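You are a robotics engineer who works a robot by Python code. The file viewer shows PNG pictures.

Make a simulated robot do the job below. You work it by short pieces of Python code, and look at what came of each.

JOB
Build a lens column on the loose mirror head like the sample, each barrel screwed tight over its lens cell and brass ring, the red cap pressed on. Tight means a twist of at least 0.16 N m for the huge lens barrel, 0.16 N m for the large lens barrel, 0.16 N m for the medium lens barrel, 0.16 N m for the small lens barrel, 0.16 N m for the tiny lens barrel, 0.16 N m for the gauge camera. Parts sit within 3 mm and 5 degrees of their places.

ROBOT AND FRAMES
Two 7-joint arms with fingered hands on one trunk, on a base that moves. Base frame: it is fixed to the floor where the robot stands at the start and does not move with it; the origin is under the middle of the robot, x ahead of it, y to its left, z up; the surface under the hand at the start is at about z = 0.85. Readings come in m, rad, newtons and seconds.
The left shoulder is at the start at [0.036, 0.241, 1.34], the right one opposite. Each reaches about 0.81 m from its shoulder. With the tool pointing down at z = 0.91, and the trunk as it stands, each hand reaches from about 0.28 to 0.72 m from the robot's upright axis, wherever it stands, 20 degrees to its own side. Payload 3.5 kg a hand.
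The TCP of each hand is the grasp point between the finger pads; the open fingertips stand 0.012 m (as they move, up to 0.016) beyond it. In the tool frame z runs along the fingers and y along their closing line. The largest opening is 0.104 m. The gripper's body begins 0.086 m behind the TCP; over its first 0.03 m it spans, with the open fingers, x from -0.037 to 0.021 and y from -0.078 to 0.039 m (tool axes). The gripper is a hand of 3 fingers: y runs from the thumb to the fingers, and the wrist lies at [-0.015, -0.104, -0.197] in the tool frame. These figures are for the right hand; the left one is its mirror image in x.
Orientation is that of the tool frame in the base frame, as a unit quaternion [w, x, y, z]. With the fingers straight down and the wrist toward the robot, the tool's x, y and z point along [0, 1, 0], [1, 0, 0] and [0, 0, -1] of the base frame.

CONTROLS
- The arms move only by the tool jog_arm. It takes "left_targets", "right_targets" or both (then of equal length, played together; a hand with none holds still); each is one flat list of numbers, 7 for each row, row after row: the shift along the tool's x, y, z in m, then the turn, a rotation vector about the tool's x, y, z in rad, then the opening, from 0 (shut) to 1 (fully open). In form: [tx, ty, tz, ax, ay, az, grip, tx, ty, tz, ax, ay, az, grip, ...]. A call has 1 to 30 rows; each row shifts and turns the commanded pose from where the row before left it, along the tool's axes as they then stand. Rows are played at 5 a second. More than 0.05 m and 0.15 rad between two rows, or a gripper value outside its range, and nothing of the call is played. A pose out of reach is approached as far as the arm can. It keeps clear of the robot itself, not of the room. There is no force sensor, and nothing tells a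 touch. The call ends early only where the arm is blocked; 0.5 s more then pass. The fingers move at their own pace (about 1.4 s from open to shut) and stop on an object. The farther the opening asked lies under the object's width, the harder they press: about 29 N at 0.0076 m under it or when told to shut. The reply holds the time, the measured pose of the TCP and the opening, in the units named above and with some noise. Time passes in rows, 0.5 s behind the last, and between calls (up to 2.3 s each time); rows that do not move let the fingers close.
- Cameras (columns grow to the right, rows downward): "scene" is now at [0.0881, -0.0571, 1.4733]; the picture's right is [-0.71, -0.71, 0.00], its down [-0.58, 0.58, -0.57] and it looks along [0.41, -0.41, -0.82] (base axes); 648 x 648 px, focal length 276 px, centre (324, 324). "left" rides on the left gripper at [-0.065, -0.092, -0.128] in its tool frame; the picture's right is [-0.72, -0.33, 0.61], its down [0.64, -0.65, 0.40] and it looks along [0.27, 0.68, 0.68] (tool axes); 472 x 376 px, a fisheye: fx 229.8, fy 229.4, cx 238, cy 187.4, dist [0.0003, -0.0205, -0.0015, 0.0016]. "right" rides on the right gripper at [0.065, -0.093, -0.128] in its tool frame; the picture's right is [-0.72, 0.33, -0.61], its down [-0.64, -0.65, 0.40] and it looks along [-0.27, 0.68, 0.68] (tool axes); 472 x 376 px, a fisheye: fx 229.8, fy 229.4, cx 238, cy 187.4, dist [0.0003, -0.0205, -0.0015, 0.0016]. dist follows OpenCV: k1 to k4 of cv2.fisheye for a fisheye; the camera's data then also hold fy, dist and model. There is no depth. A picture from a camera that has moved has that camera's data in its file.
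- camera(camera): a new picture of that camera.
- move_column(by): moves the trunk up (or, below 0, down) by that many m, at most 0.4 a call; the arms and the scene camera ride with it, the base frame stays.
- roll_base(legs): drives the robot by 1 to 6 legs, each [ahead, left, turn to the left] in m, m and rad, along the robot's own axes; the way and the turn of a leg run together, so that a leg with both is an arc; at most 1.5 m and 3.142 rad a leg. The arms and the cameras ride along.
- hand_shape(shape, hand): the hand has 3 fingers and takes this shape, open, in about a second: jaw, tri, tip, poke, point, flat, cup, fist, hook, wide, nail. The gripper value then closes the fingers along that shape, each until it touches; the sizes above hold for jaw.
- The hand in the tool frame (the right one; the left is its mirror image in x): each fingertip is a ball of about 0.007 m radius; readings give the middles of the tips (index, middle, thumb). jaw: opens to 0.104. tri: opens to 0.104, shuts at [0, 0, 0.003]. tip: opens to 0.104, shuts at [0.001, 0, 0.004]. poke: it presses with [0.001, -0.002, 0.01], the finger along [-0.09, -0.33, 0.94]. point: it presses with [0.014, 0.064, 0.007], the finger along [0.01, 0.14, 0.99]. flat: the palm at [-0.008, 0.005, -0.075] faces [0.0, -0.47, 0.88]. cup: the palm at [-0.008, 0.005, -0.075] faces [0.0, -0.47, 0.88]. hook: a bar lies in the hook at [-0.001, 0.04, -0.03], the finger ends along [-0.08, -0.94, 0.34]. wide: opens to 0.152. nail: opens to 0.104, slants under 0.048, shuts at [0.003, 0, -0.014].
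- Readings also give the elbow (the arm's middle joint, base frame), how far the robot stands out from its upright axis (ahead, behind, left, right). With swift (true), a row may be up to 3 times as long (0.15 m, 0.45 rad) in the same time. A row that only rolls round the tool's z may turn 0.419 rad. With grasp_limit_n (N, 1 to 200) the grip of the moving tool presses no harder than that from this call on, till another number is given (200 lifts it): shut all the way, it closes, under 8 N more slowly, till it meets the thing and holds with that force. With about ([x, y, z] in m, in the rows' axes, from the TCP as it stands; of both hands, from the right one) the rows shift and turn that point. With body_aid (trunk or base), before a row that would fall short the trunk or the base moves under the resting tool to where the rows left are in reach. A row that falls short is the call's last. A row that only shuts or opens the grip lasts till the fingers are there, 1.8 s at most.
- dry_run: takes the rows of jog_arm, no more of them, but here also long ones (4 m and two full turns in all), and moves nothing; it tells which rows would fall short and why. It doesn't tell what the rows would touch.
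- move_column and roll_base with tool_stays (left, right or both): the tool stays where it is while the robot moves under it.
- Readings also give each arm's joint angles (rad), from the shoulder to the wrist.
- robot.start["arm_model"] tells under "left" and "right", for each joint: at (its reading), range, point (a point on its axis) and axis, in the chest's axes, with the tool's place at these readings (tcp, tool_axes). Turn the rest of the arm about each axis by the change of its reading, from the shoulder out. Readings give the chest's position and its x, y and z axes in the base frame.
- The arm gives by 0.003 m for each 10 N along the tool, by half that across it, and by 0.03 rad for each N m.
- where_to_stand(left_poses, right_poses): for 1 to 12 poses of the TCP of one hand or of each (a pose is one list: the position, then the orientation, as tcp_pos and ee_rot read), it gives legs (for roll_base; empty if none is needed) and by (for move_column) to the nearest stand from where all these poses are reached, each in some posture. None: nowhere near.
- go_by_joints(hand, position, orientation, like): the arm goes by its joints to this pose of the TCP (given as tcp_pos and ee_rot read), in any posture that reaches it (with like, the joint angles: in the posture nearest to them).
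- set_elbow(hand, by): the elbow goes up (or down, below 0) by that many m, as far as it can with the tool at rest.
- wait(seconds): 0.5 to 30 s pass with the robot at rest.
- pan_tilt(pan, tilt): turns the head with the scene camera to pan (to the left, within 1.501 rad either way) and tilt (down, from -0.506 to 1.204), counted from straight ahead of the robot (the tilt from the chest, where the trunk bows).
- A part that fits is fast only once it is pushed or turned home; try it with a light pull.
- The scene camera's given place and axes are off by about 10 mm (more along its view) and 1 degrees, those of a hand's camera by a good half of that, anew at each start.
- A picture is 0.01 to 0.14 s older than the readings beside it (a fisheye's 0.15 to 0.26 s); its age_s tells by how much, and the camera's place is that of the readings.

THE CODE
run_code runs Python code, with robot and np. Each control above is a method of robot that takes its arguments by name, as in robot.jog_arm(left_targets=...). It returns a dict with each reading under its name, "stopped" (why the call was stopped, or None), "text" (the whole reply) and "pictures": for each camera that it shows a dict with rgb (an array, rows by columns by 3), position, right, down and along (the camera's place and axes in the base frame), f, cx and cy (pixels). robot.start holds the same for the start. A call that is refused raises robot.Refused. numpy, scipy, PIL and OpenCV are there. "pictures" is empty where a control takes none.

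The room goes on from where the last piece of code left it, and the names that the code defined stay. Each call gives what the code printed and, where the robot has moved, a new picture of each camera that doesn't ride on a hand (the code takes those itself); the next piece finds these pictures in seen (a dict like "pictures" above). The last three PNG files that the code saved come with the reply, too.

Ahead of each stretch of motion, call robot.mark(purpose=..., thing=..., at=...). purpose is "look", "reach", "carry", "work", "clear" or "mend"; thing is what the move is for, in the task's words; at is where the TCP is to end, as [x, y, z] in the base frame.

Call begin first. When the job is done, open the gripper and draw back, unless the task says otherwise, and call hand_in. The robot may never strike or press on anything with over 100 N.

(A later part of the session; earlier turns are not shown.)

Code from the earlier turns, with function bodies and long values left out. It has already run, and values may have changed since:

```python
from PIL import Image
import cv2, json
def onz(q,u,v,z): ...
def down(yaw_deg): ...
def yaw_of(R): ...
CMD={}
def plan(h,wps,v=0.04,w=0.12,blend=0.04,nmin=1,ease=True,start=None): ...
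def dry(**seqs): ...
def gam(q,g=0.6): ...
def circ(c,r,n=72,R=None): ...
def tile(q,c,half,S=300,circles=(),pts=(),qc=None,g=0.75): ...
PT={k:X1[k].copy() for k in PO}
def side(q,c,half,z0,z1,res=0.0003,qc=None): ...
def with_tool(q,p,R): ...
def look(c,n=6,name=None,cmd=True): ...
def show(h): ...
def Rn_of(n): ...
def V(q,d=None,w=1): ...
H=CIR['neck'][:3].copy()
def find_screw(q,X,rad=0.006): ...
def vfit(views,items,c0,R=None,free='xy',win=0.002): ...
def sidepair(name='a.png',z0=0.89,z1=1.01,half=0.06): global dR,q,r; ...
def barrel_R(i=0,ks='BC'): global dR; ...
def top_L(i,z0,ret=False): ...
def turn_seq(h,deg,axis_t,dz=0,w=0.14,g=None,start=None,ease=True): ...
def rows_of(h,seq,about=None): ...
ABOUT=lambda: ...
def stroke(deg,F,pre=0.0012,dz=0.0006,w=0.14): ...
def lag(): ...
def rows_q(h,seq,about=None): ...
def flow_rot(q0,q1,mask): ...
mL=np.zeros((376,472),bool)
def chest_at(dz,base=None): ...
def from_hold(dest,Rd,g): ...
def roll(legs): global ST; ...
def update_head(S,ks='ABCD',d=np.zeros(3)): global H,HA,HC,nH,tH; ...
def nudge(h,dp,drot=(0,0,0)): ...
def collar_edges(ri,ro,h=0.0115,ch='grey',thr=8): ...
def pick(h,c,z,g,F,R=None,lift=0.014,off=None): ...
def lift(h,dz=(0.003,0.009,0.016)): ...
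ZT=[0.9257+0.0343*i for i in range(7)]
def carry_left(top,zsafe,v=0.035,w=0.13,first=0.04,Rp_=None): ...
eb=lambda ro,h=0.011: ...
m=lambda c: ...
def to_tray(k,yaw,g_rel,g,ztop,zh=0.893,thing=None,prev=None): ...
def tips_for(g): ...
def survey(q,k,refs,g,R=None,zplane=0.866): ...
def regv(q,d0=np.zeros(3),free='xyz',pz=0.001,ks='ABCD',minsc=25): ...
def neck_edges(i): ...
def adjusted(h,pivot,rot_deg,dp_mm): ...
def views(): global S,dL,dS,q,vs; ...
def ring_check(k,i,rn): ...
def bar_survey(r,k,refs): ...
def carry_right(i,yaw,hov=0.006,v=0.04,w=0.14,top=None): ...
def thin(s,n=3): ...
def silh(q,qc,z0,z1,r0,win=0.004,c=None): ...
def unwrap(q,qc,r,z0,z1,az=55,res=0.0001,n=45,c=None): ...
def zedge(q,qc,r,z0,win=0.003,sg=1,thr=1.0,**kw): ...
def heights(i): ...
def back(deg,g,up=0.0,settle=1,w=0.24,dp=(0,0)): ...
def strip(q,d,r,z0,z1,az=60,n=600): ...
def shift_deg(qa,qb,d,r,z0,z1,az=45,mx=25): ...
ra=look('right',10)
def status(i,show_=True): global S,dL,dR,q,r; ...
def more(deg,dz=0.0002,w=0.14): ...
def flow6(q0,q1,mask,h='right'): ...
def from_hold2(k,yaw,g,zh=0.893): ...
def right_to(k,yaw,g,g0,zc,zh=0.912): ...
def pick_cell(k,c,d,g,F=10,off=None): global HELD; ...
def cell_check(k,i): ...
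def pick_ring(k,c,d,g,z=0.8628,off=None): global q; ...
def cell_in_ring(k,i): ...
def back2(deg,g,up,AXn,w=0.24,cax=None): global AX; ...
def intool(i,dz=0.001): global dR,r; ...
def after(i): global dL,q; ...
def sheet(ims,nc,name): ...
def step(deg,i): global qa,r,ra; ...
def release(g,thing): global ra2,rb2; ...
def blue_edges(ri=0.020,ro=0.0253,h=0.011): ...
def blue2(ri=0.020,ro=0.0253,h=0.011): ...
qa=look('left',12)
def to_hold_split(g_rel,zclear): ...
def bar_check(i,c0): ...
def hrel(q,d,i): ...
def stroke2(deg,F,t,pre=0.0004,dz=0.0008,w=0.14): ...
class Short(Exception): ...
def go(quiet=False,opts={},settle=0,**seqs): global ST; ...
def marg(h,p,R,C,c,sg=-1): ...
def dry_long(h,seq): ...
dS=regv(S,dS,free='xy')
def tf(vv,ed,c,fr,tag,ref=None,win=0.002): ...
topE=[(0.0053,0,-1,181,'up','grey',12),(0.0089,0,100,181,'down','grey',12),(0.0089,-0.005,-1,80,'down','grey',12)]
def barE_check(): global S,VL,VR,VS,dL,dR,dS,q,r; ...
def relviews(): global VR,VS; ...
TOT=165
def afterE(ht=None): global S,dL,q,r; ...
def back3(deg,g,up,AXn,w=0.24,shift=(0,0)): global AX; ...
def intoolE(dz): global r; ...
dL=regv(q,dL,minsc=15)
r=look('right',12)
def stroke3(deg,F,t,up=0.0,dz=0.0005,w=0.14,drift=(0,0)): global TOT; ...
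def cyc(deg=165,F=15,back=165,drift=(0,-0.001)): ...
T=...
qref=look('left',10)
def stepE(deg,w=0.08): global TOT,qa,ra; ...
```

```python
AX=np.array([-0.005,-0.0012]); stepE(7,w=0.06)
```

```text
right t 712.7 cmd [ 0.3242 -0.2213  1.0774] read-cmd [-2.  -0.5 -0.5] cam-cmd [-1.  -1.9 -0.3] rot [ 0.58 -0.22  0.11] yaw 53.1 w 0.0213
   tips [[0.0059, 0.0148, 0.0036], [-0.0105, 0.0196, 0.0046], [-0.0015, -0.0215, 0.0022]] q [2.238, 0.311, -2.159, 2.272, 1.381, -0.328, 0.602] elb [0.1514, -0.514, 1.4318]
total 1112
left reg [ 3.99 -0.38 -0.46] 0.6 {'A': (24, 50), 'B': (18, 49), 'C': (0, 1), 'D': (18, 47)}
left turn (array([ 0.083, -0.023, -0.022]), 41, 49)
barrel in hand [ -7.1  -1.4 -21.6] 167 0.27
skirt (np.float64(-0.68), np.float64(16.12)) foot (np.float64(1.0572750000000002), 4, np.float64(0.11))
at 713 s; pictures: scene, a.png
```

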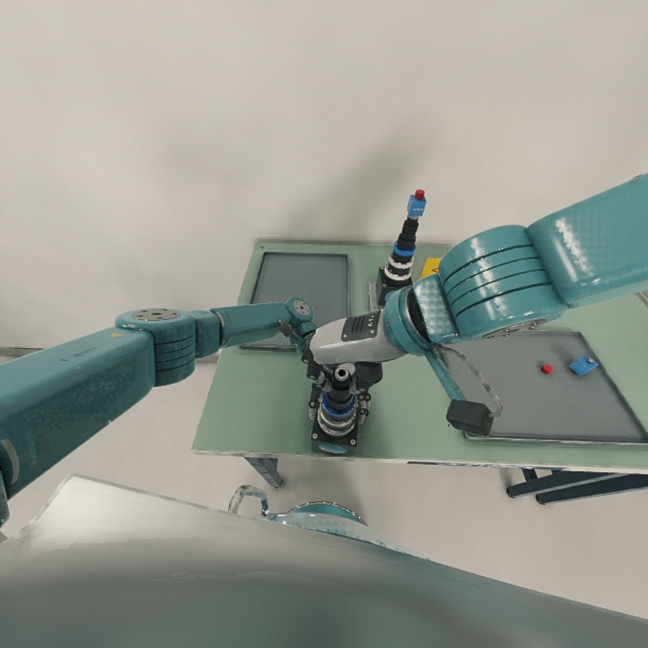

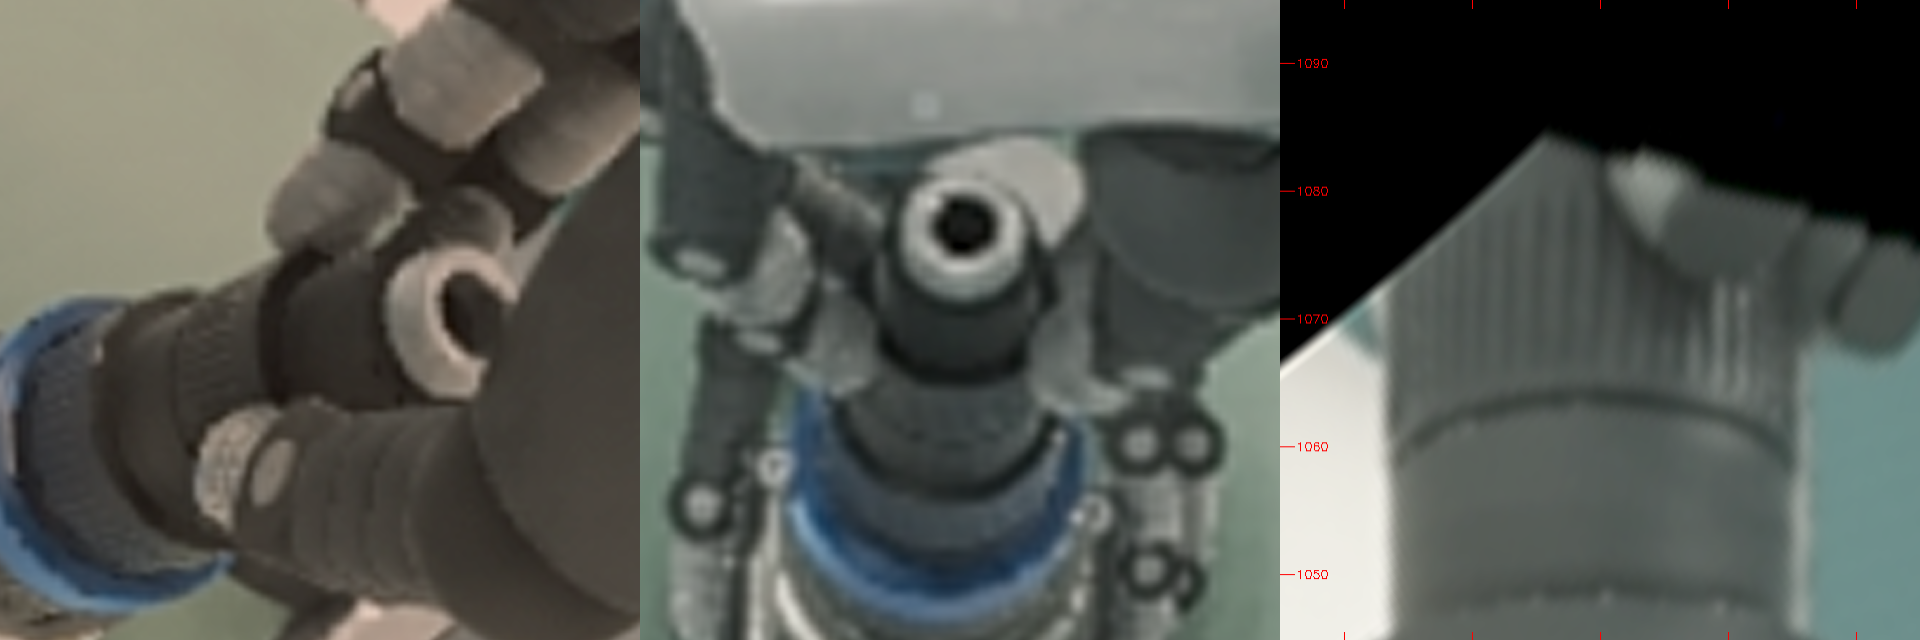

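```python
sheet([cv2.resize(gam(x)['rgb'],(944,752),interpolation=cv2.INTER_CUBIC) for x in (ra,r)],2,'a.png')
```

```text
at 713 s; pictures: a.png
```

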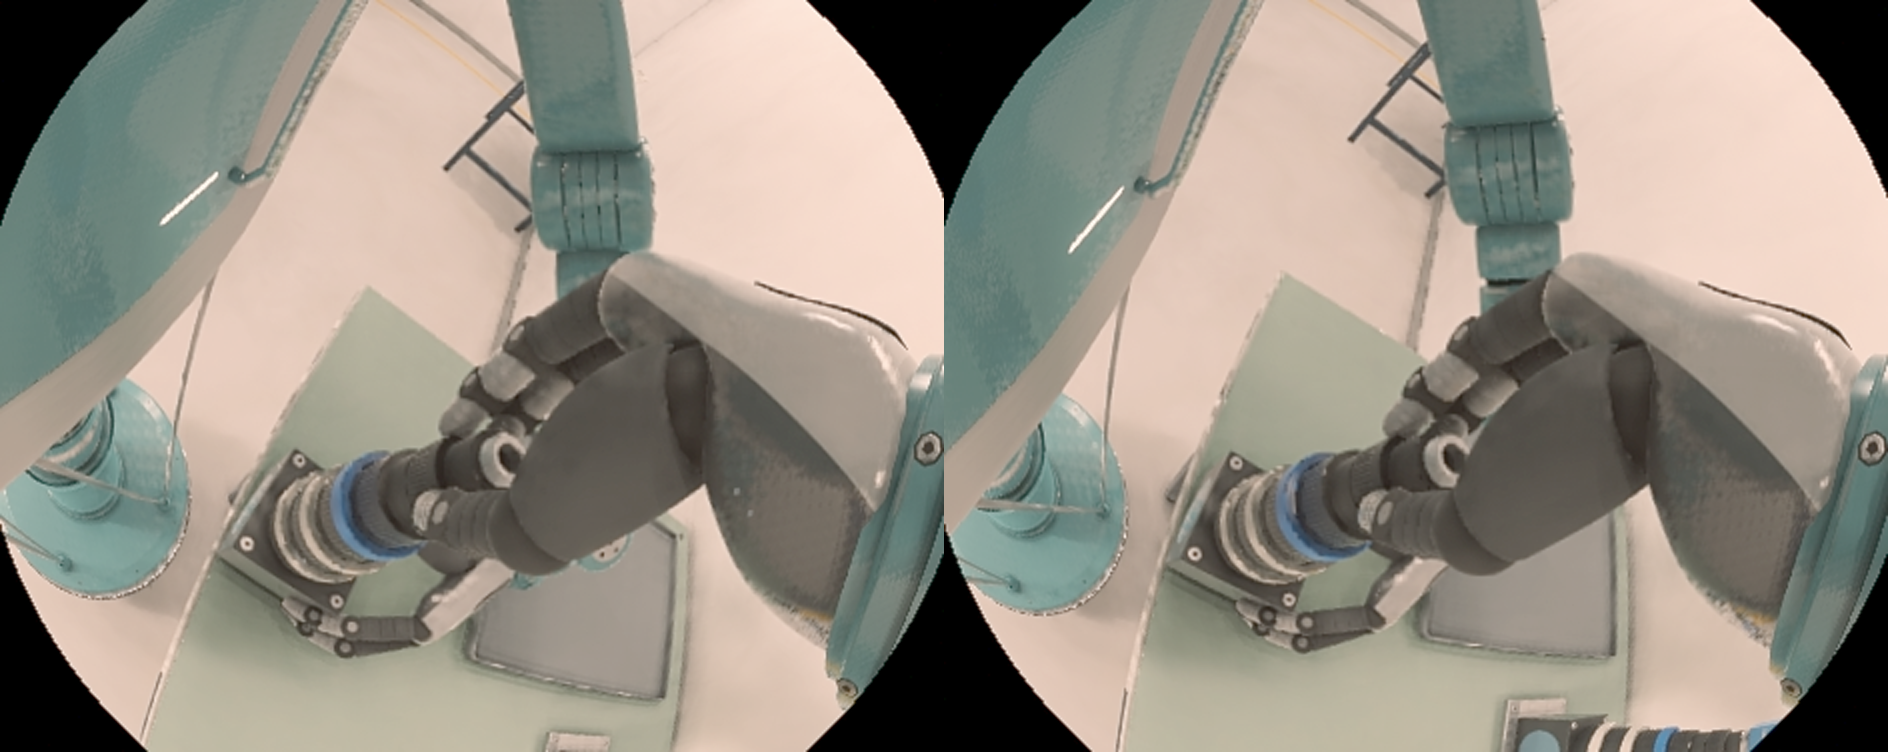

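```python
stepE(8,w=0.06)
```

```text
right t 714.4 cmd [ 0.3248 -0.2209  1.0774] read-cmd [-0.4  1.7  0.4] cam-cmd [-1.   1.9  1.2] rot [ 0.58 -0.48 -0.12] yaw 44.9 w 0.0088
   tips [[0.0023, 0.0035, 0.0021], [-0.0108, 0.0108, 0.0032], [0.0088, -0.0001, -0.0021]] q [2.164, 0.342, -2.07, 2.32, 1.152, -0.497, 0.922] elb [0.1548, -0.529, 1.4121]
total 1120
left reg [ 1.35 -2.73 -1.27] 0.85 {'A': (23, 33), 'B': (17, 54), 'C': (0, -3), 'D': (4, 7)}
left turn (array([0.305, 0.037, 0.323]), 30, 49)
barrel in hand [ -4.8   0.7 -21.6] 12 0.16
skirt (np.float64(0.32), np.float64(15.92)) foot (np.float64(1.060045), 20, np.float64(0.34))
at 714 s; pictures: scene, a.png
```

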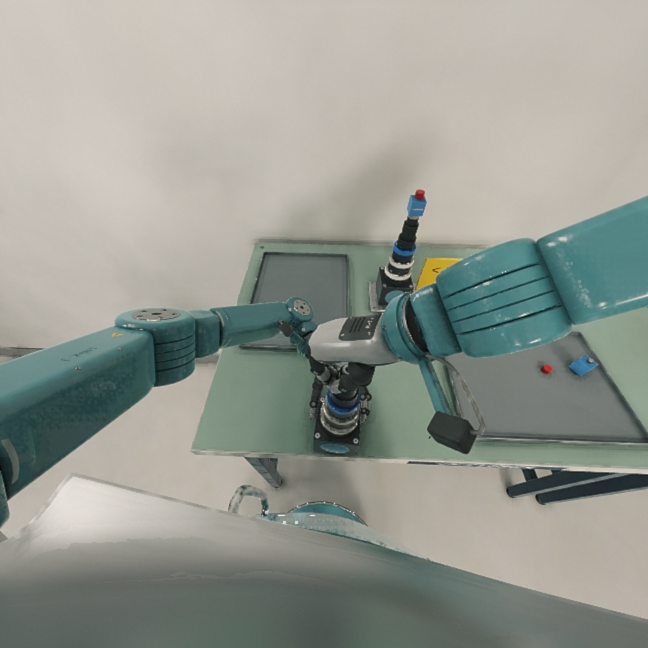

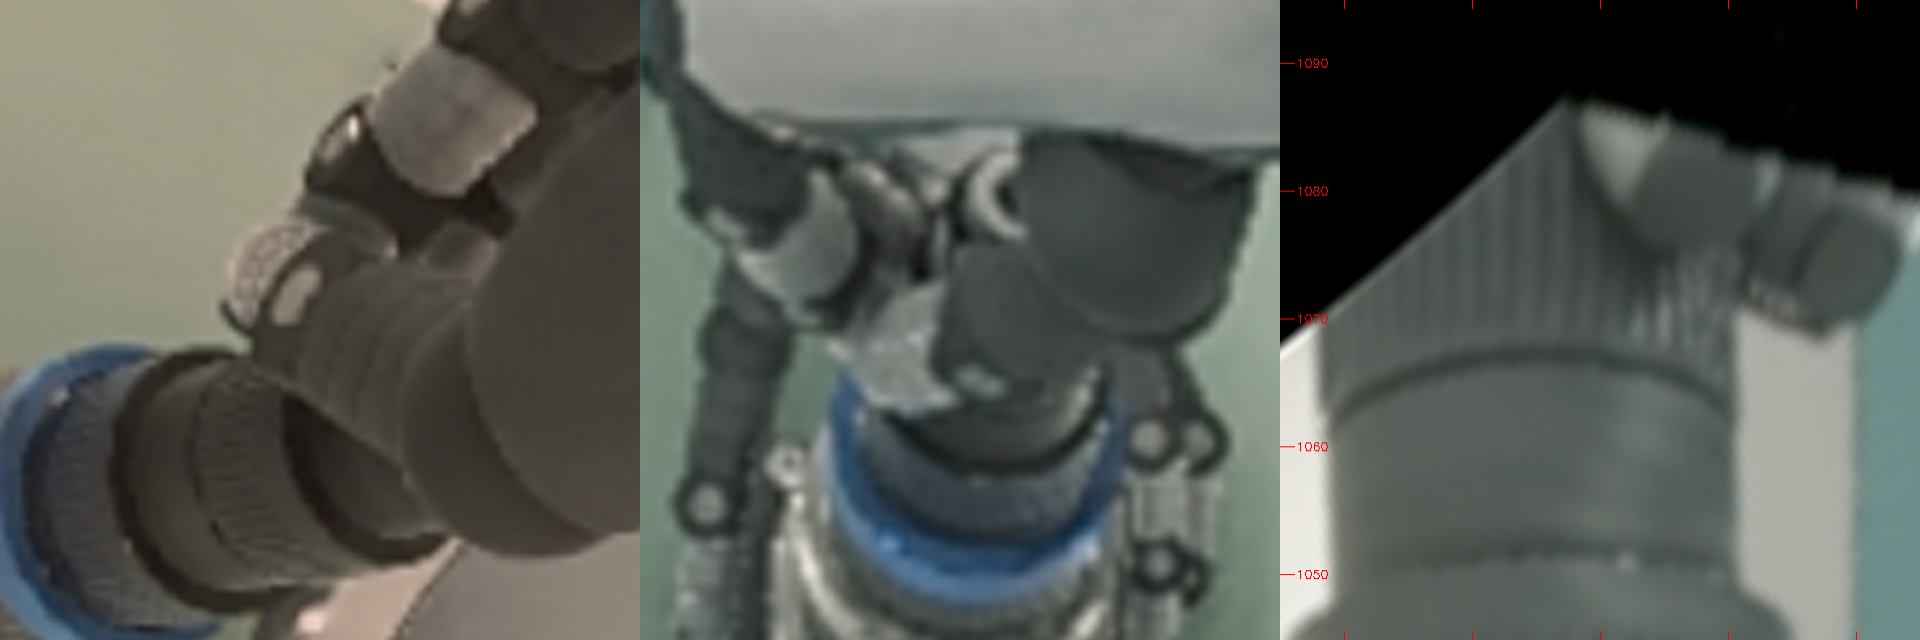

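```python
r=look('right',10); S=look('scene',10); q=look('left',10); r=with_tool(r,*r['rep']); VR=V(r); VS=V(S,dS)
p,R=r['rep']
for k in 'ABCD':
    u,n,sc=find_screw(S,PT['scr'+k]+dS,0.006); u2,n2,sc2=find_screw(r,PT['scr'+k],0.008)
    print(k,'S',n,round(sc),np.round((onz(VS[1],*u,PT['scr'+k][2])-PT['scr'+k])*1e3,1),'R',n2,round(sc2),np.round((onz(VR[1],*u2,PT['scr'+k][2])-PT['scr'+k])*1e3,1))
for v,nm in ((VR,'R'),(VS,'S')):
    tf([v],[(0.0253,-0.011,-1,70,'down','blue',6)],np.r_[H[:2]+[0.002,-0.005],ZT[3]-0.0087],'xy','blue '+nm,win=0.004)
sheet([tile(v[0],T-[0,0,.06],0.11,900,circles=[circ(T+[0,0,.0343],0.0089,30),circ(np.r_[H[:2],ZT[3]-0.0087],0.0253,50)]+[circ(PT['scr'+k],0.004,10) for k in 'ABCD'],qc=v[1]) for v in (VR,VS)],2,'a.png')
sheet([cv2.resize(gam(x)['rgb'],(944,752),interpolation=cv2.INTER_CUBIC) for x in (qa,q)],2,'b.png'); show('left'); show('right'); print(R)
```

```text
A S 24 35 [ 0.1 -2.6  0. ] R 0 2 [ 7.2 -2.8  0. ]
B S 15 13 [-3.5 -6.5  0. ] R 24 66 [ 2.9 -2.8  0. ]
C S 24 54 [ 1.1 -4.4  0. ] R 24 98 [ 2.7 -3.5  0. ]
D S 24 53 [ 0.6 -3.3  0. ] R 24 65 [ 2.5 -1.2  0. ]
blue R [  3.65  -6.2  -43.  ] tilt [0. 0.] bias 0.0 dr 0.0 n 40 rms 0.26
blue S [  1.43  -7.33 -43.  ] tilt [0. 0.] bias 0.0 dr 0.0 n 36 rms 0.17
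left t 714.4 cmd [ 0.3432 -0.236   0.888 ] read-cmd [ 0.  -0.7  1.2] cam-cmd [ 0.2 -1.1  1.1] rot [ 0.39 -0.02  0.47] yaw -113.8 w 0.0842
   tips [[-0.0045, 0.0465, 0.0047], [0.0123, 0.0448, 0.0058], [-0.0004, -0.0442, 0.0036]] q [0.998, 0.232, -1.553, 0.801, 2.438, -1.487, -0.754] elb [0.4533, -0.0042, 1.0972]
right t 714.4 cmd [ 0.3248 -0.2209  1.0774] read-cmd [-0.4  1.7  0.4] cam-cmd [-1.   1.9  1.2] rot [ 0.58 -0.48 -0.12] yaw 44.9 w 0.0088
   tips [[0.0023, 0.0035, 0.0021], [-0.0108, 0.0108, 0.0032], [0.0088, -0.0001, -0.0021]] q [2.164, 0.342, -2.07, 2.32, 1.152, -0.497, 0.922] elb [0.1548, -0.529, 1.4121]
[[-0.70575491  0.70840545  0.00846934]
 [ 0.70845503  0.70568293  0.01015184]
 [ 0.00121495  0.01316486 -0.9999126 ]]
at 714 s; pictures: a.png, b.png
```

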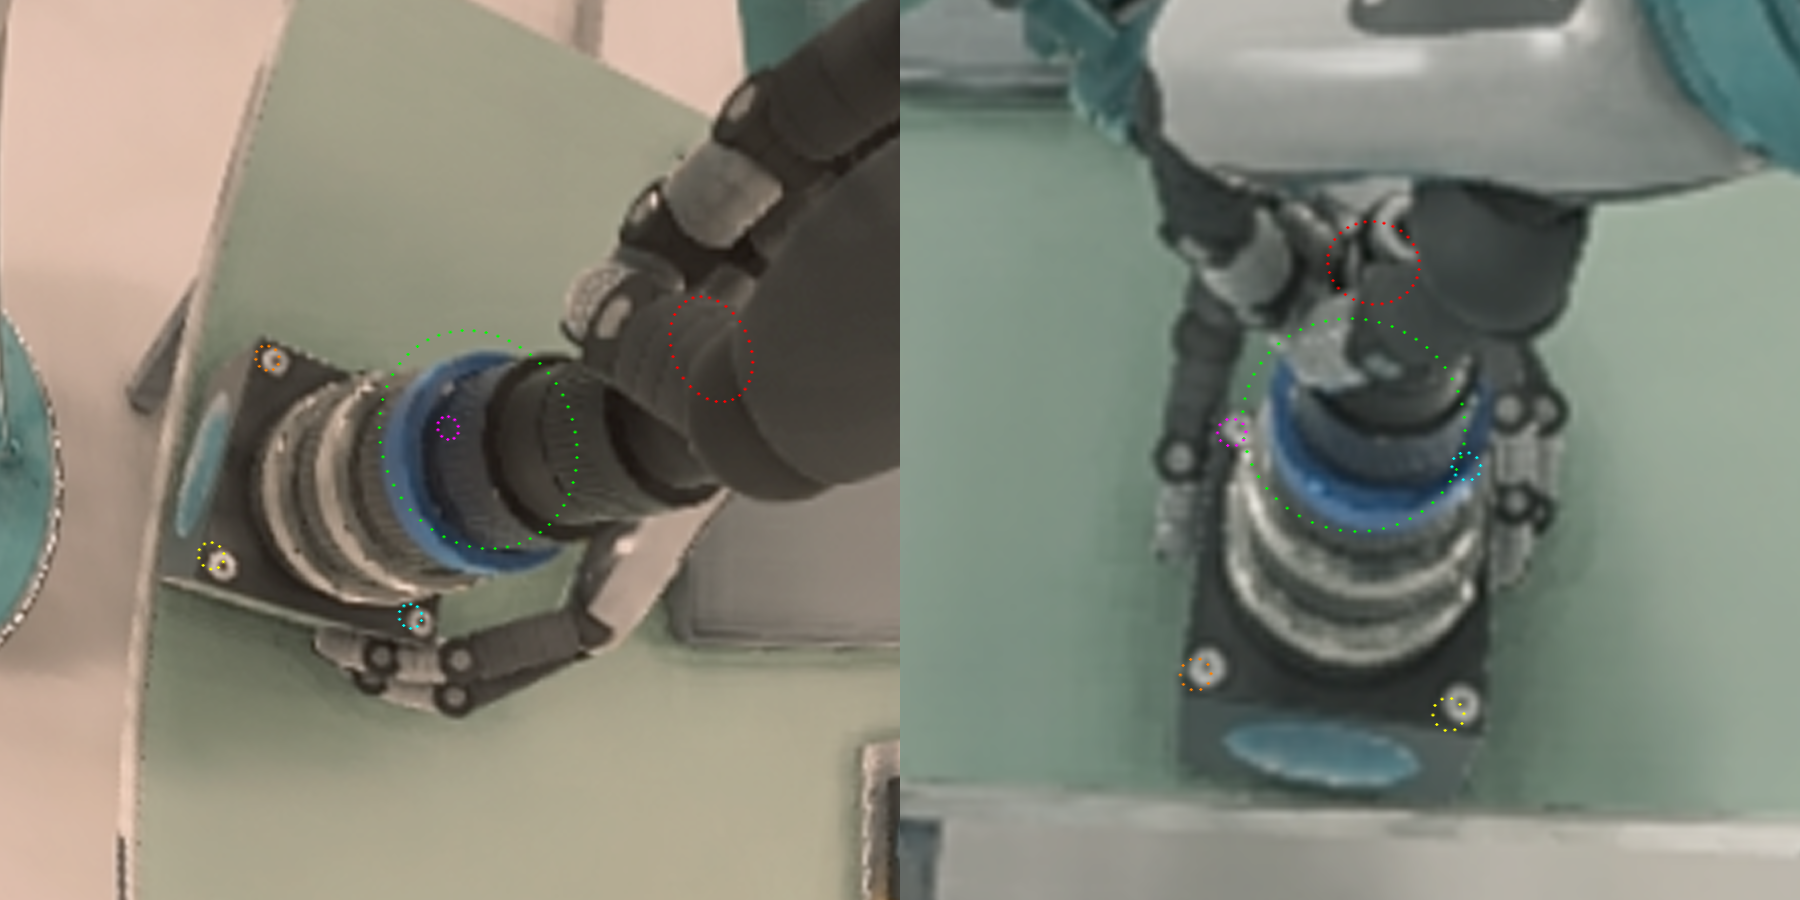

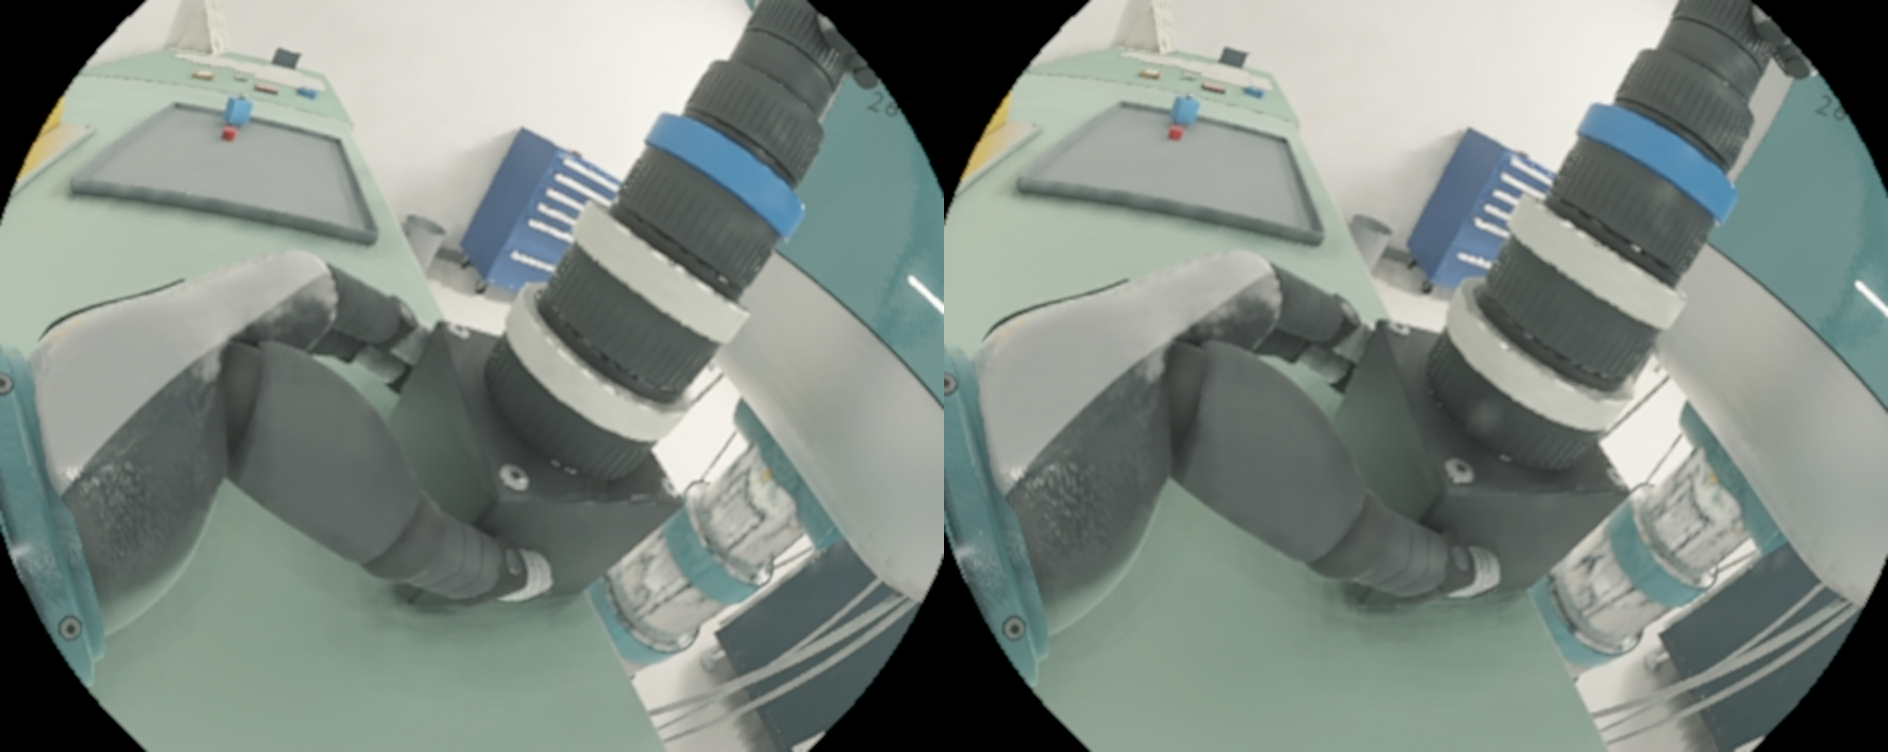

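```python
p,R,g=CMD['right']; mv=lambda x,y,g:(p+R@np.array([x,y,0])*1e-3,R,g)
robot.mark(purpose="mend",thing="tiny lens barrel",at=[float(v) for v in mv(21,3,0)[0]])
go(right=[mv(2,1,0),mv(5,2,0),mv(8,3,0),mv(12,4,0),mv(16,5,0),mv(20,5,0),mv(22,5,0.0),mv(22,4,0.15),mv(22,2,0.3),mv(22,0,0.48)],opts=dict(grasp_limit_n=4),settle=3)
def state():
    global r,S,q,VR,VS
    r=look('right',10); S=look('scene',10); q=look('left',10); VR=V(r); VS=V(S,dS)
    for k in 'ABCD':
        u,n,sc=find_screw(S,PT['scr'+k]+dS,0.006); u2,n2,sc2=find_screw(r,PT['scr'+k],0.008)
        print(k,'S',n,round(sc),np.round((onz(VS[1],*u,PT['scr'+k][2])-PT['scr'+k])*1e3,1),'R',n2,round(sc2),np.round((onz(VR[1],*u2,PT['scr'+k][2])-PT['scr'+k])*1e3,1))
    for v,nm in ((VR,'R'),(VS,'S')):
        tf([v],[(0.0253,-0.011,-1,70,'down','blue',6)],np.r_[H[:2],ZT[3]-0.0087],'xy','blue '+nm,win=0.004)
        tf([v],topE,T+[0,0,.0343],'xy','top '+nm,win=0.004)
    sheet([tile(v[0],T-[0,0,.06],0.11,900,circles=[circ(T+[0,0,.0343],0.0089,30),circ(np.r_[H[:2],ZT[3]-0.0087],0.0253,50)]+[circ(PT['scr'+k],0.004,10) for k in 'ABCD'],qc=v[1]) for v in (VR,VS)],2,'a.png')
state(); print('left flow',flow_rot(qref,q,mL)); show('left')
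```

```text
t: 715.8
left_tcp_pos: [0.3422, -0.2341, 0.8903]
left_ee_rot: [-0.116, 0.811, -0.171, -0.547]
left_width: 0.0839
left_shape: jaw
left_fingertips: [[-0.0064, 0.0467, 0.0042], [0.0115, 0.0463, 0.0051], [0.001, -0.0442, 0.0034]]
left_joint angles: [0.995, 0.239, -1.553, 0.812, 2.438, -1.482, -0.757]
left_elbow: [0.4537, -0.0032, 1.0965]
right_tcp_pos: [0.3164, -0.2054, 1.0781]
right_ee_rot: [0.004, 0.384, 0.923, 0.007]
right_width: 0.0036
right_shape: jaw
right_fingertips: [[0.0056, 0.0032, 0.0025], [-0.0106, 0.0089, 0.0044], [0.0027, -0.0056, 0.0011]]
right_joint angles: [2.14, 0.316, -2.023, 2.347, 1.098, -0.56, 1.005]
right_elbow: [0.1626, -0.5252, 1.4074]
right hand out of reach, approached as far as the arm can: row 6 (row 6: the arm would meet the robot's body; short by 0.003 m and 0.0 rad)
right joints allow a turn about the tool's z of: [0.0, -0.175]
trunk travel left (down, up): [-0.375, 0.379]
robot x, y, heading: [0.0566, -0.0915, -0.554]
stands out: [0.542, 0.24, 0.349, 0.383]
chest position: [0.0851, -0.1085, 1.2805]
chest axes: [[0.8482, -0.5243, -0.0754], [0.5258, 0.8506, -0.0004], [0.0644, -0.0394, 0.9972]]
head pan, tilt: [0.199, 0.902]
Traceback (most recent call last):
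  File "code243", line 3, in <module>
    go(right=[mv(2,1,0),mv(5,2,0),mv(8,3,0),mv(12,4,0),mv(16,5,0),mv(20,5,0),mv(22,5,0.0),mv(22,4,0.15),mv(22,2,0.3),mv(22,0,0.48)],opts=dict(grasp_limit_n=4),settle=3)
    ~~^^^^^^^^^^^^^^^^^^^^^^^^^^^^^^^^^^^^^^^^^^^^^^^^^^^^^^^^^^^^^^^^^^^^^^^^^^^^^^^^^^^^^^^^^^^^^^^^^^^^^^^^^^^^^^^^^^^^^^^^^^^^^^^^^^^^^^^^^^^^^^^^^^^^^^^^^^^^^^^^^^
  File "code181", line 13, in go
    print(r['text']); raise Short(str(r['stopped'])+str(extra))
                      ^^^^^^^^^^^^^^^^^^^^^^^^^^^^^^^^^^^^^^^^^
Short: None["right hand out of reach, approached as far as the arm can: row 6 (row 6: the arm would meet the robot's body; short by 0.003 m and 0.0 rad)"]
at 716 s; pictures: scene
```

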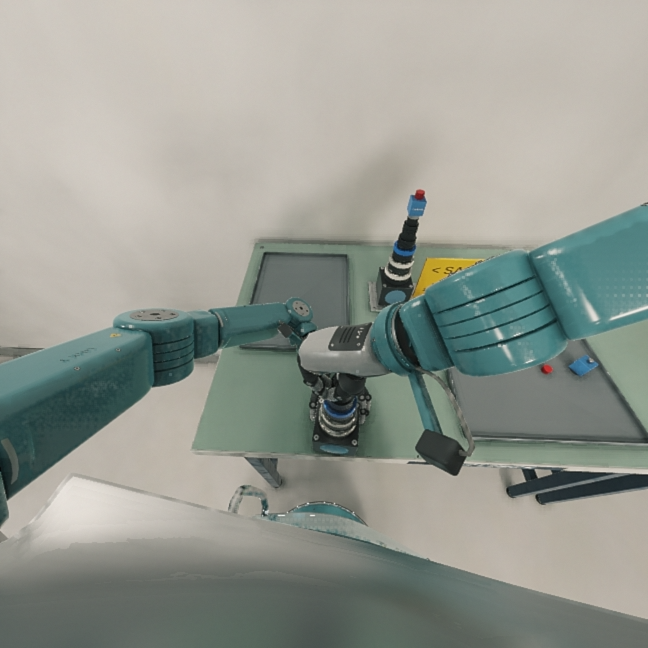

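```python
CMD['right']=list(mv(17,5,0.0)); show('right')
def state():
    global r,S,q,VR,VS
    r=look('right',10); S=look('scene',10); q=look('left',10); VR=V(r); VS=V(S,dS)
    for k in 'ABCD':
        u,n,sc=find_screw(S,PT['scr'+k]+dS,0.006); u2,n2,sc2=find_screw(r,PT['scr'+k],0.008)
        print(k,'S',n,round(sc),np.round((onz(VS[1],*u,PT['scr'+k][2])-PT['scr'+k])*1e3,1),'R',n2,round(sc2),np.round((onz(VR[1],*u2,PT['scr'+k][2])-PT['scr'+k])*1e3,1))
    for v,nm in ((VR,'R'),(VS,'S')):
        tf([v],[(0.0253,-0.011,-1,70,'down','blue',6)],np.r_[H[:2],ZT[3]-0.0087],'xy','blue '+nm,win=0.004)
        tf([v],topE,T+[0,0,.0343],'xy','top '+nm,win=0.004)
    sheet([tile(v[0],T-[0,0,.06],0.11,900,circles=[circ(T+[0,0,.0343],0.0089,30),circ(np.r_[H[:2],ZT[3]-0.0087],0.0253,50)]+[circ(PT['scr'+k],0.004,10) for k in 'ABCD'],qc=v[1]) for v in (VR,VS)],2,'a.png')
state(); print('left flow',flow_rot(qref,q,mL))
sheet([cv2.resize(gam(x)['rgb'],(944,752),interpolation=cv2.INTER_CUBIC) for x in (qa,q)],2,'b.png')
```

```text
right t 715.8 cmd [ 0.3163 -0.2054  1.0774] read-cmd [ 0.1 -0.   0.7] cam-cmd [ 0.3 -0.4  0.6] rot [ 0.39 -0.6  -0.32] yaw 44.7 w 0.0036
   tips [[0.0056, 0.0032, 0.0025], [-0.0106, 0.0089, 0.0044], [0.0027, -0.0056, 0.0011]] q [2.14, 0.316, -2.023, 2.347, 1.098, -0.56, 1.005] elb [0.1626, -0.5252, 1.4074]
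A S 24 48 [-0.8 -0.2  0. ] R 2 3 [3.6 6.  0. ]
B S 7 8 [-4.8  3.2  0. ] R 24 80 [-1.1 -0.7  0. ]
C S 24 46 [-0.1 -1.6  0. ] R 24 110 [-1.7 -1.8  0. ]
D S 24 46 [-1.3 -0.3  0. ] R 24 85 [-3.2 -0.4  0. ]
blue R [ -2.03  -0.36 -43.  ] tilt [0. 0.] bias 0.0 dr 0.0 n 45 rms 0.23
top R [-2.01 -1.83 34.3 ] tilt [0. 0.] bias 0.0 dr 0.0 n 12 rms 0.18
blue S [ -1.15  -0.65 -43.  ] tilt [0. 0.] bias 0.0 dr 0.0 n 41 rms 0.23
top S [-1.85  0.69 34.3 ] tilt [0. 0.] bias 0.0 dr 0.0 n 69 rms 0.31
left flow (array([ 0.32 , -0.   ,  0.292]), 34, 49)
at 716 s; pictures: a.png, b.png
```

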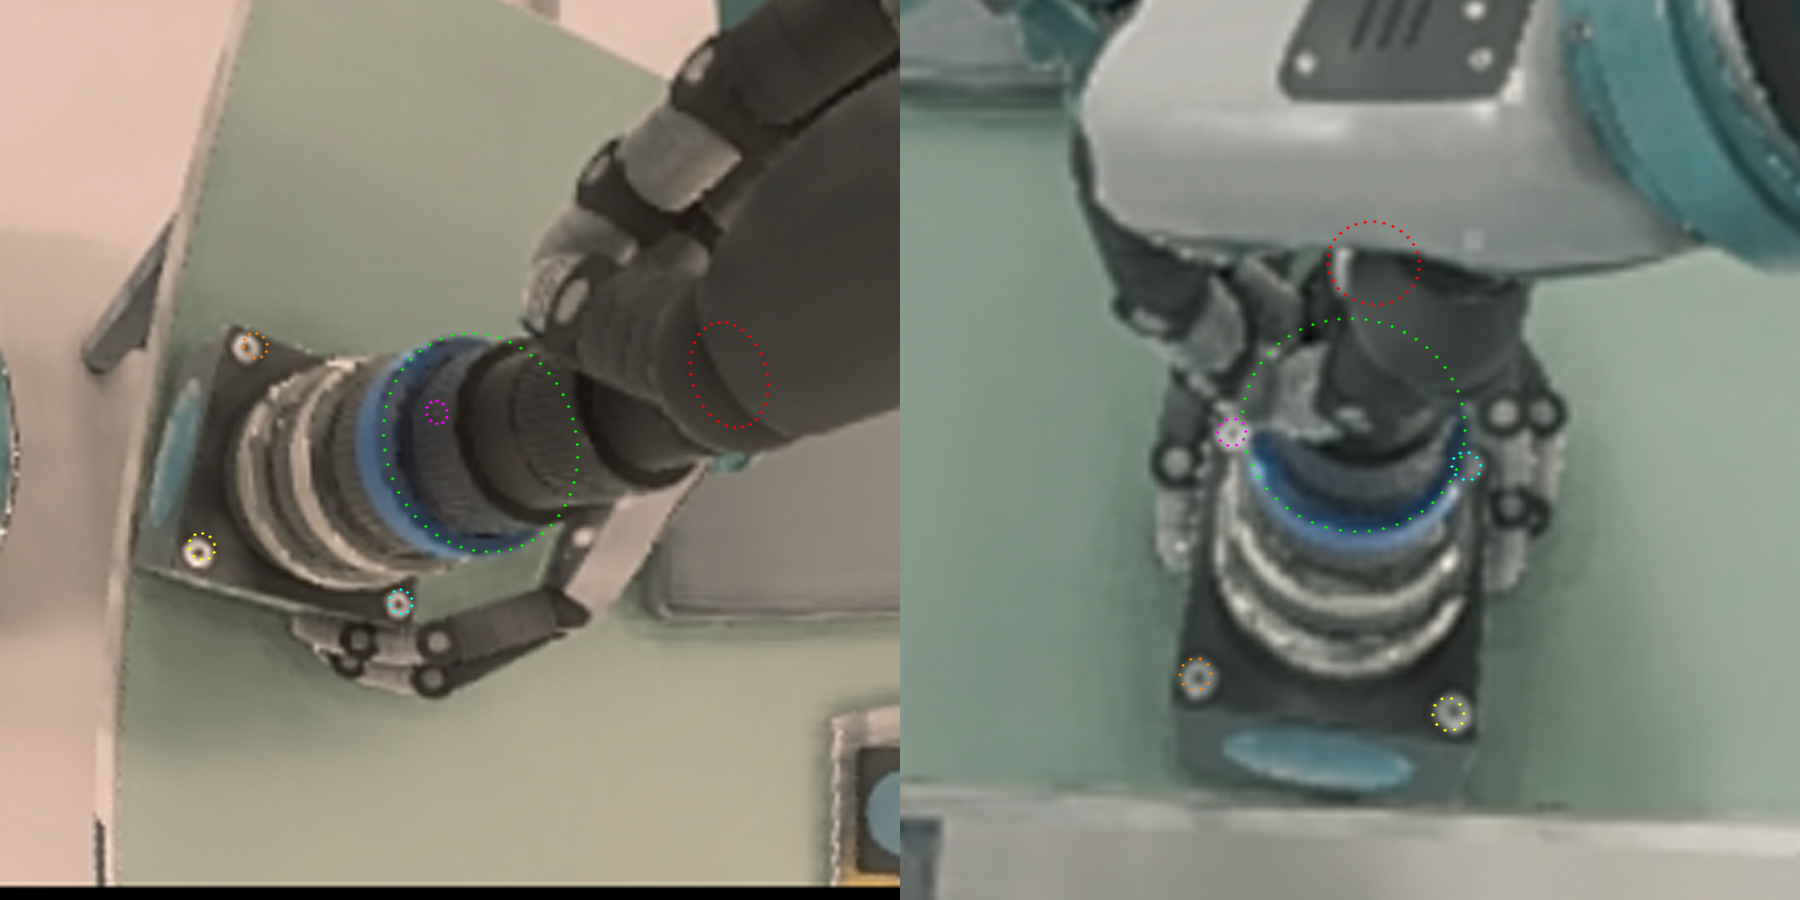

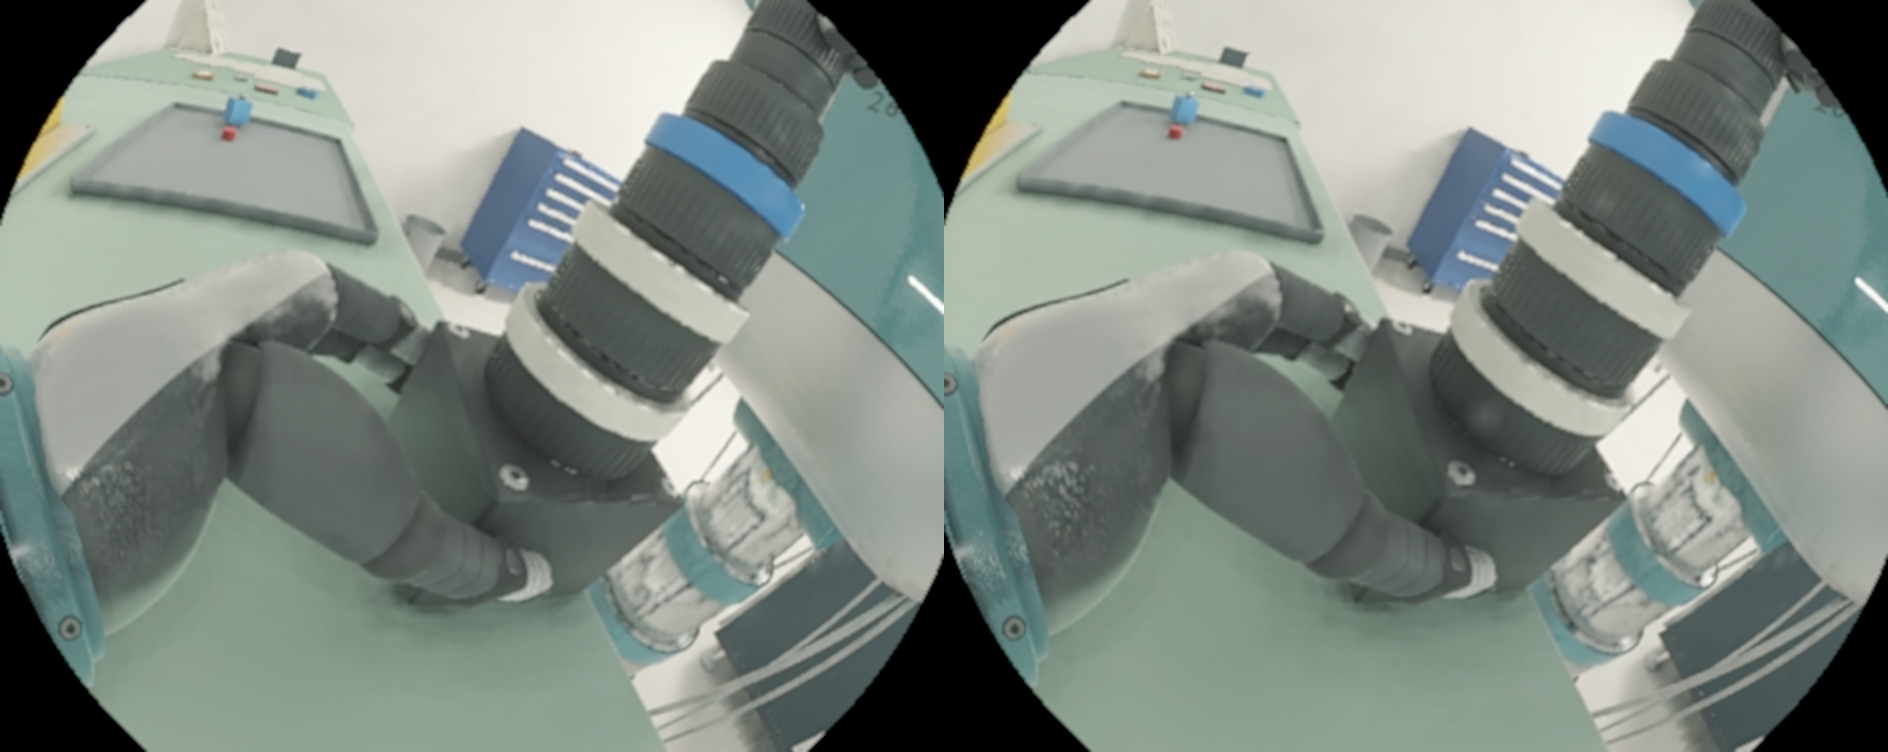

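```python
update_head(S,'ACD',dS); T=np.array([H[0],H[1],ZT[4]])
p,R,g=CMD['right']; cb=np.array([0.3237-0.0020,-0.2269-0.0006,p[2]]); print('barrel in tool',R.T@(cb-p)*1e3)
AX=np.array([-0.0015,-0.001]); Y=120; Rn=down(Y); pe=cb-Rn@np.r_[AX,0]
s=[(p+[0,0,0.005],R,0.0),(p+[0,0,0.012],R,0.0),(p+[0,0,0.012],R,0.5)]
R1=down(52); p1=cb-R1@np.array([-0.008,-0.002,0])+[0,0,0.012]
s+=plan('right',[(p1,R1,0.5),(cb-down(75)@np.r_[AX,0]+[0,0,0.010],down(75),0.48),(pe,Rn,0.44)],v=0.008,w=0.14,blend=0.005,start=list(s[-1]))
dry(right=s); print(np.round([np.r_[x[1].T@(cb-x[0])*1e3,yaw_of(x[1]),x[2]] for x in s],1))
```

```text
head [ 0.3232 -0.2275  0.9215] yaw -27.2 ['A', 'C', 'D'] res 0.25
barrel in tool [-1.94858188e+01 -1.18190623e+01  4.00731528e-04]
15 rows: every row is in reach
[[-19.5 -11.8   5.   45.    0. ]
 [-19.5 -11.8  12.   45.    0. ]
 [-19.5 -11.8  12.   45.    0.5]
 [-16.1  -9.4  12.   46.9   0.5]
 [-10.4  -4.5  12.   50.5   0.5]
 [ -6.7  -2.2  11.6  56.3   0.5]
 [ -4.4  -2.1  10.9  64.1   0.5]
 [ -2.3  -1.4  10.2  71.9   0.5]
 [ -1.5  -1.    8.9  79.7   0.5]
 [ -1.4  -0.9   7.2  87.5   0.5]
 [ -1.4  -0.9   5.5  95.4   0.5]
 [ -1.4  -0.9   3.7 103.2   0.5]
 [ -1.4  -0.9   2.  111.    0.4]
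 [ -1.5  -1.    0.6 117.3   0.4]
 [ -1.5  -1.    0.  120.    0.4]]
at 716 s; pictures: scene
```

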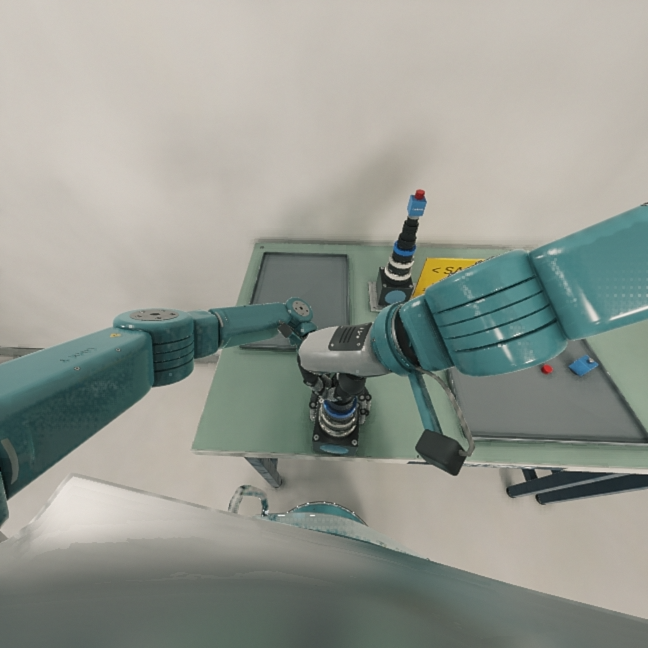

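```python
Y=90; Rn=down(Y); pe=cb-Rn@np.r_[AX,0]-[0,0,0.0005]
s=[(p+[0,0,0.005],R,0.0),(p+[0,0,0.012],R,0.0),(p+[0,0,0.012],R,0.5)]
s+=plan('right',[(p1,R1,0.5),(cb-down(68)@np.r_[AX,0]+[0,0,0.010],down(68),0.48),(pe,Rn,0.44)],v=0.008,w=0.14,blend=0.005,start=list(s[-1]))
robot.mark(purpose="mend",thing="tiny lens barrel",at=[float(v) for v in pe])
go(right=s,settle=3,opts=dict(grasp_limit_n=6))
r=look('right',10); S=look('scene',10); update_head(S,'ACD',dS); T=np.array([H[0],H[1],ZT[4]]); dR=regv(r,minsc=25,pz=0.003); VR=V(r,dR); VS=V(S,dS)
p,R,g=CMD['right']
for v,nm in ((VR,'R'),(VS,'S')):
    tf([v],[(0.0253,-0.011,-1,70,'down','blue',6)],np.r_[H[:2],ZT[3]-0.0087],'xy','blue '+nm,win=0.003)
    f=tf([v],topE,T+[0,0,.0345],'xy','top '+nm,win=0.003)
    if f: print('   in tool',np.round(R.T@(f['c']+dR-p)*1e3,1))
ft=tf([VR,VS],topE,T+[0,0,.0345],'xyz','top RS'); print('   in tool',np.round(R.T@(ft['c']+dR-p)*1e3,1))
t=intoolE(0.0216); q=look('left',8); dL=regv(q,dL,minsc=15)
Image.fromarray(np.hstack([tile(r,p,0.04,640),tile(S,T+[0,0,.01],0.05,640),cv2.resize(side(q,H,0.04,1.02,1.10,0.08/640,qc=V(q,dL)[1]),(640,640))])).save('a.png')
```

```text
right t 719.8 cmd [ 0.3202 -0.2265  1.0769] read-cmd [-1.5 -0.3 -0.6] cam-cmd [ 0.3 -1.1  0.4] rot [ 0.51 -0.07 -0.41] yaw 89.6 w 0.0456
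   tips [[0.0061, 0.0304, 0.0035], [-0.0107, 0.0307, 0.004], [0.0, -0.031, 0.0022]] q [1.873, 0.398, -1.831, 2.012, 2.145, -0.801, -0.777] elb [0.167, -0.5495, 1.3345]
head [ 0.3235 -0.2271  0.9215] yaw -26.8 ['C', 'D'] res 0.1
right reg [ 2.43 -1.28  1.44] 0.15 {'A': (0, 1), 'B': (24, 94), 'C': (24, 63), 'D': (16, 40)}
blue R [ -0.6    0.93 -43.  ] tilt [0. 0.] bias 0.0 dr 0.0 n 37 rms 0.14
top R [-0.22  1.45 34.5 ] tilt [0. 0.] bias 0.0 dr 0.0 n 169 rms 0.26
   in tool [ -5.5  -0.3 -22. ]
blue S [ -0.85  -0.24 -43.  ] tilt [0. 0.] bias 0.0 dr 0.0 n 43 rms 0.21
top S [ 3.00e-02 -4.90e-01  3.45e+01] tilt [0. 0.] bias 0.0 dr 0.0 n 134 rms 0.22
   in tool [ -5.7  -2.3 -22. ]
top RS [-1.06  0.05 36.2 ] tilt [0. 0.] bias 0.0 dr 0.0 n 297 rms 0.29
   in tool [ -4.6  -1.7 -23.7]
in tool [ -5.7  -0.  -21.6] 170 0.25 cmd axis-H [-1.8 -0.5]
left reg [ 2.91 -1.45 -0.33] 0.81 {'A': (24, 36), 'B': (18, 46), 'C': (0, 1), 'D': (16, 44)}
at 720 s; pictures: scene, a.png
```

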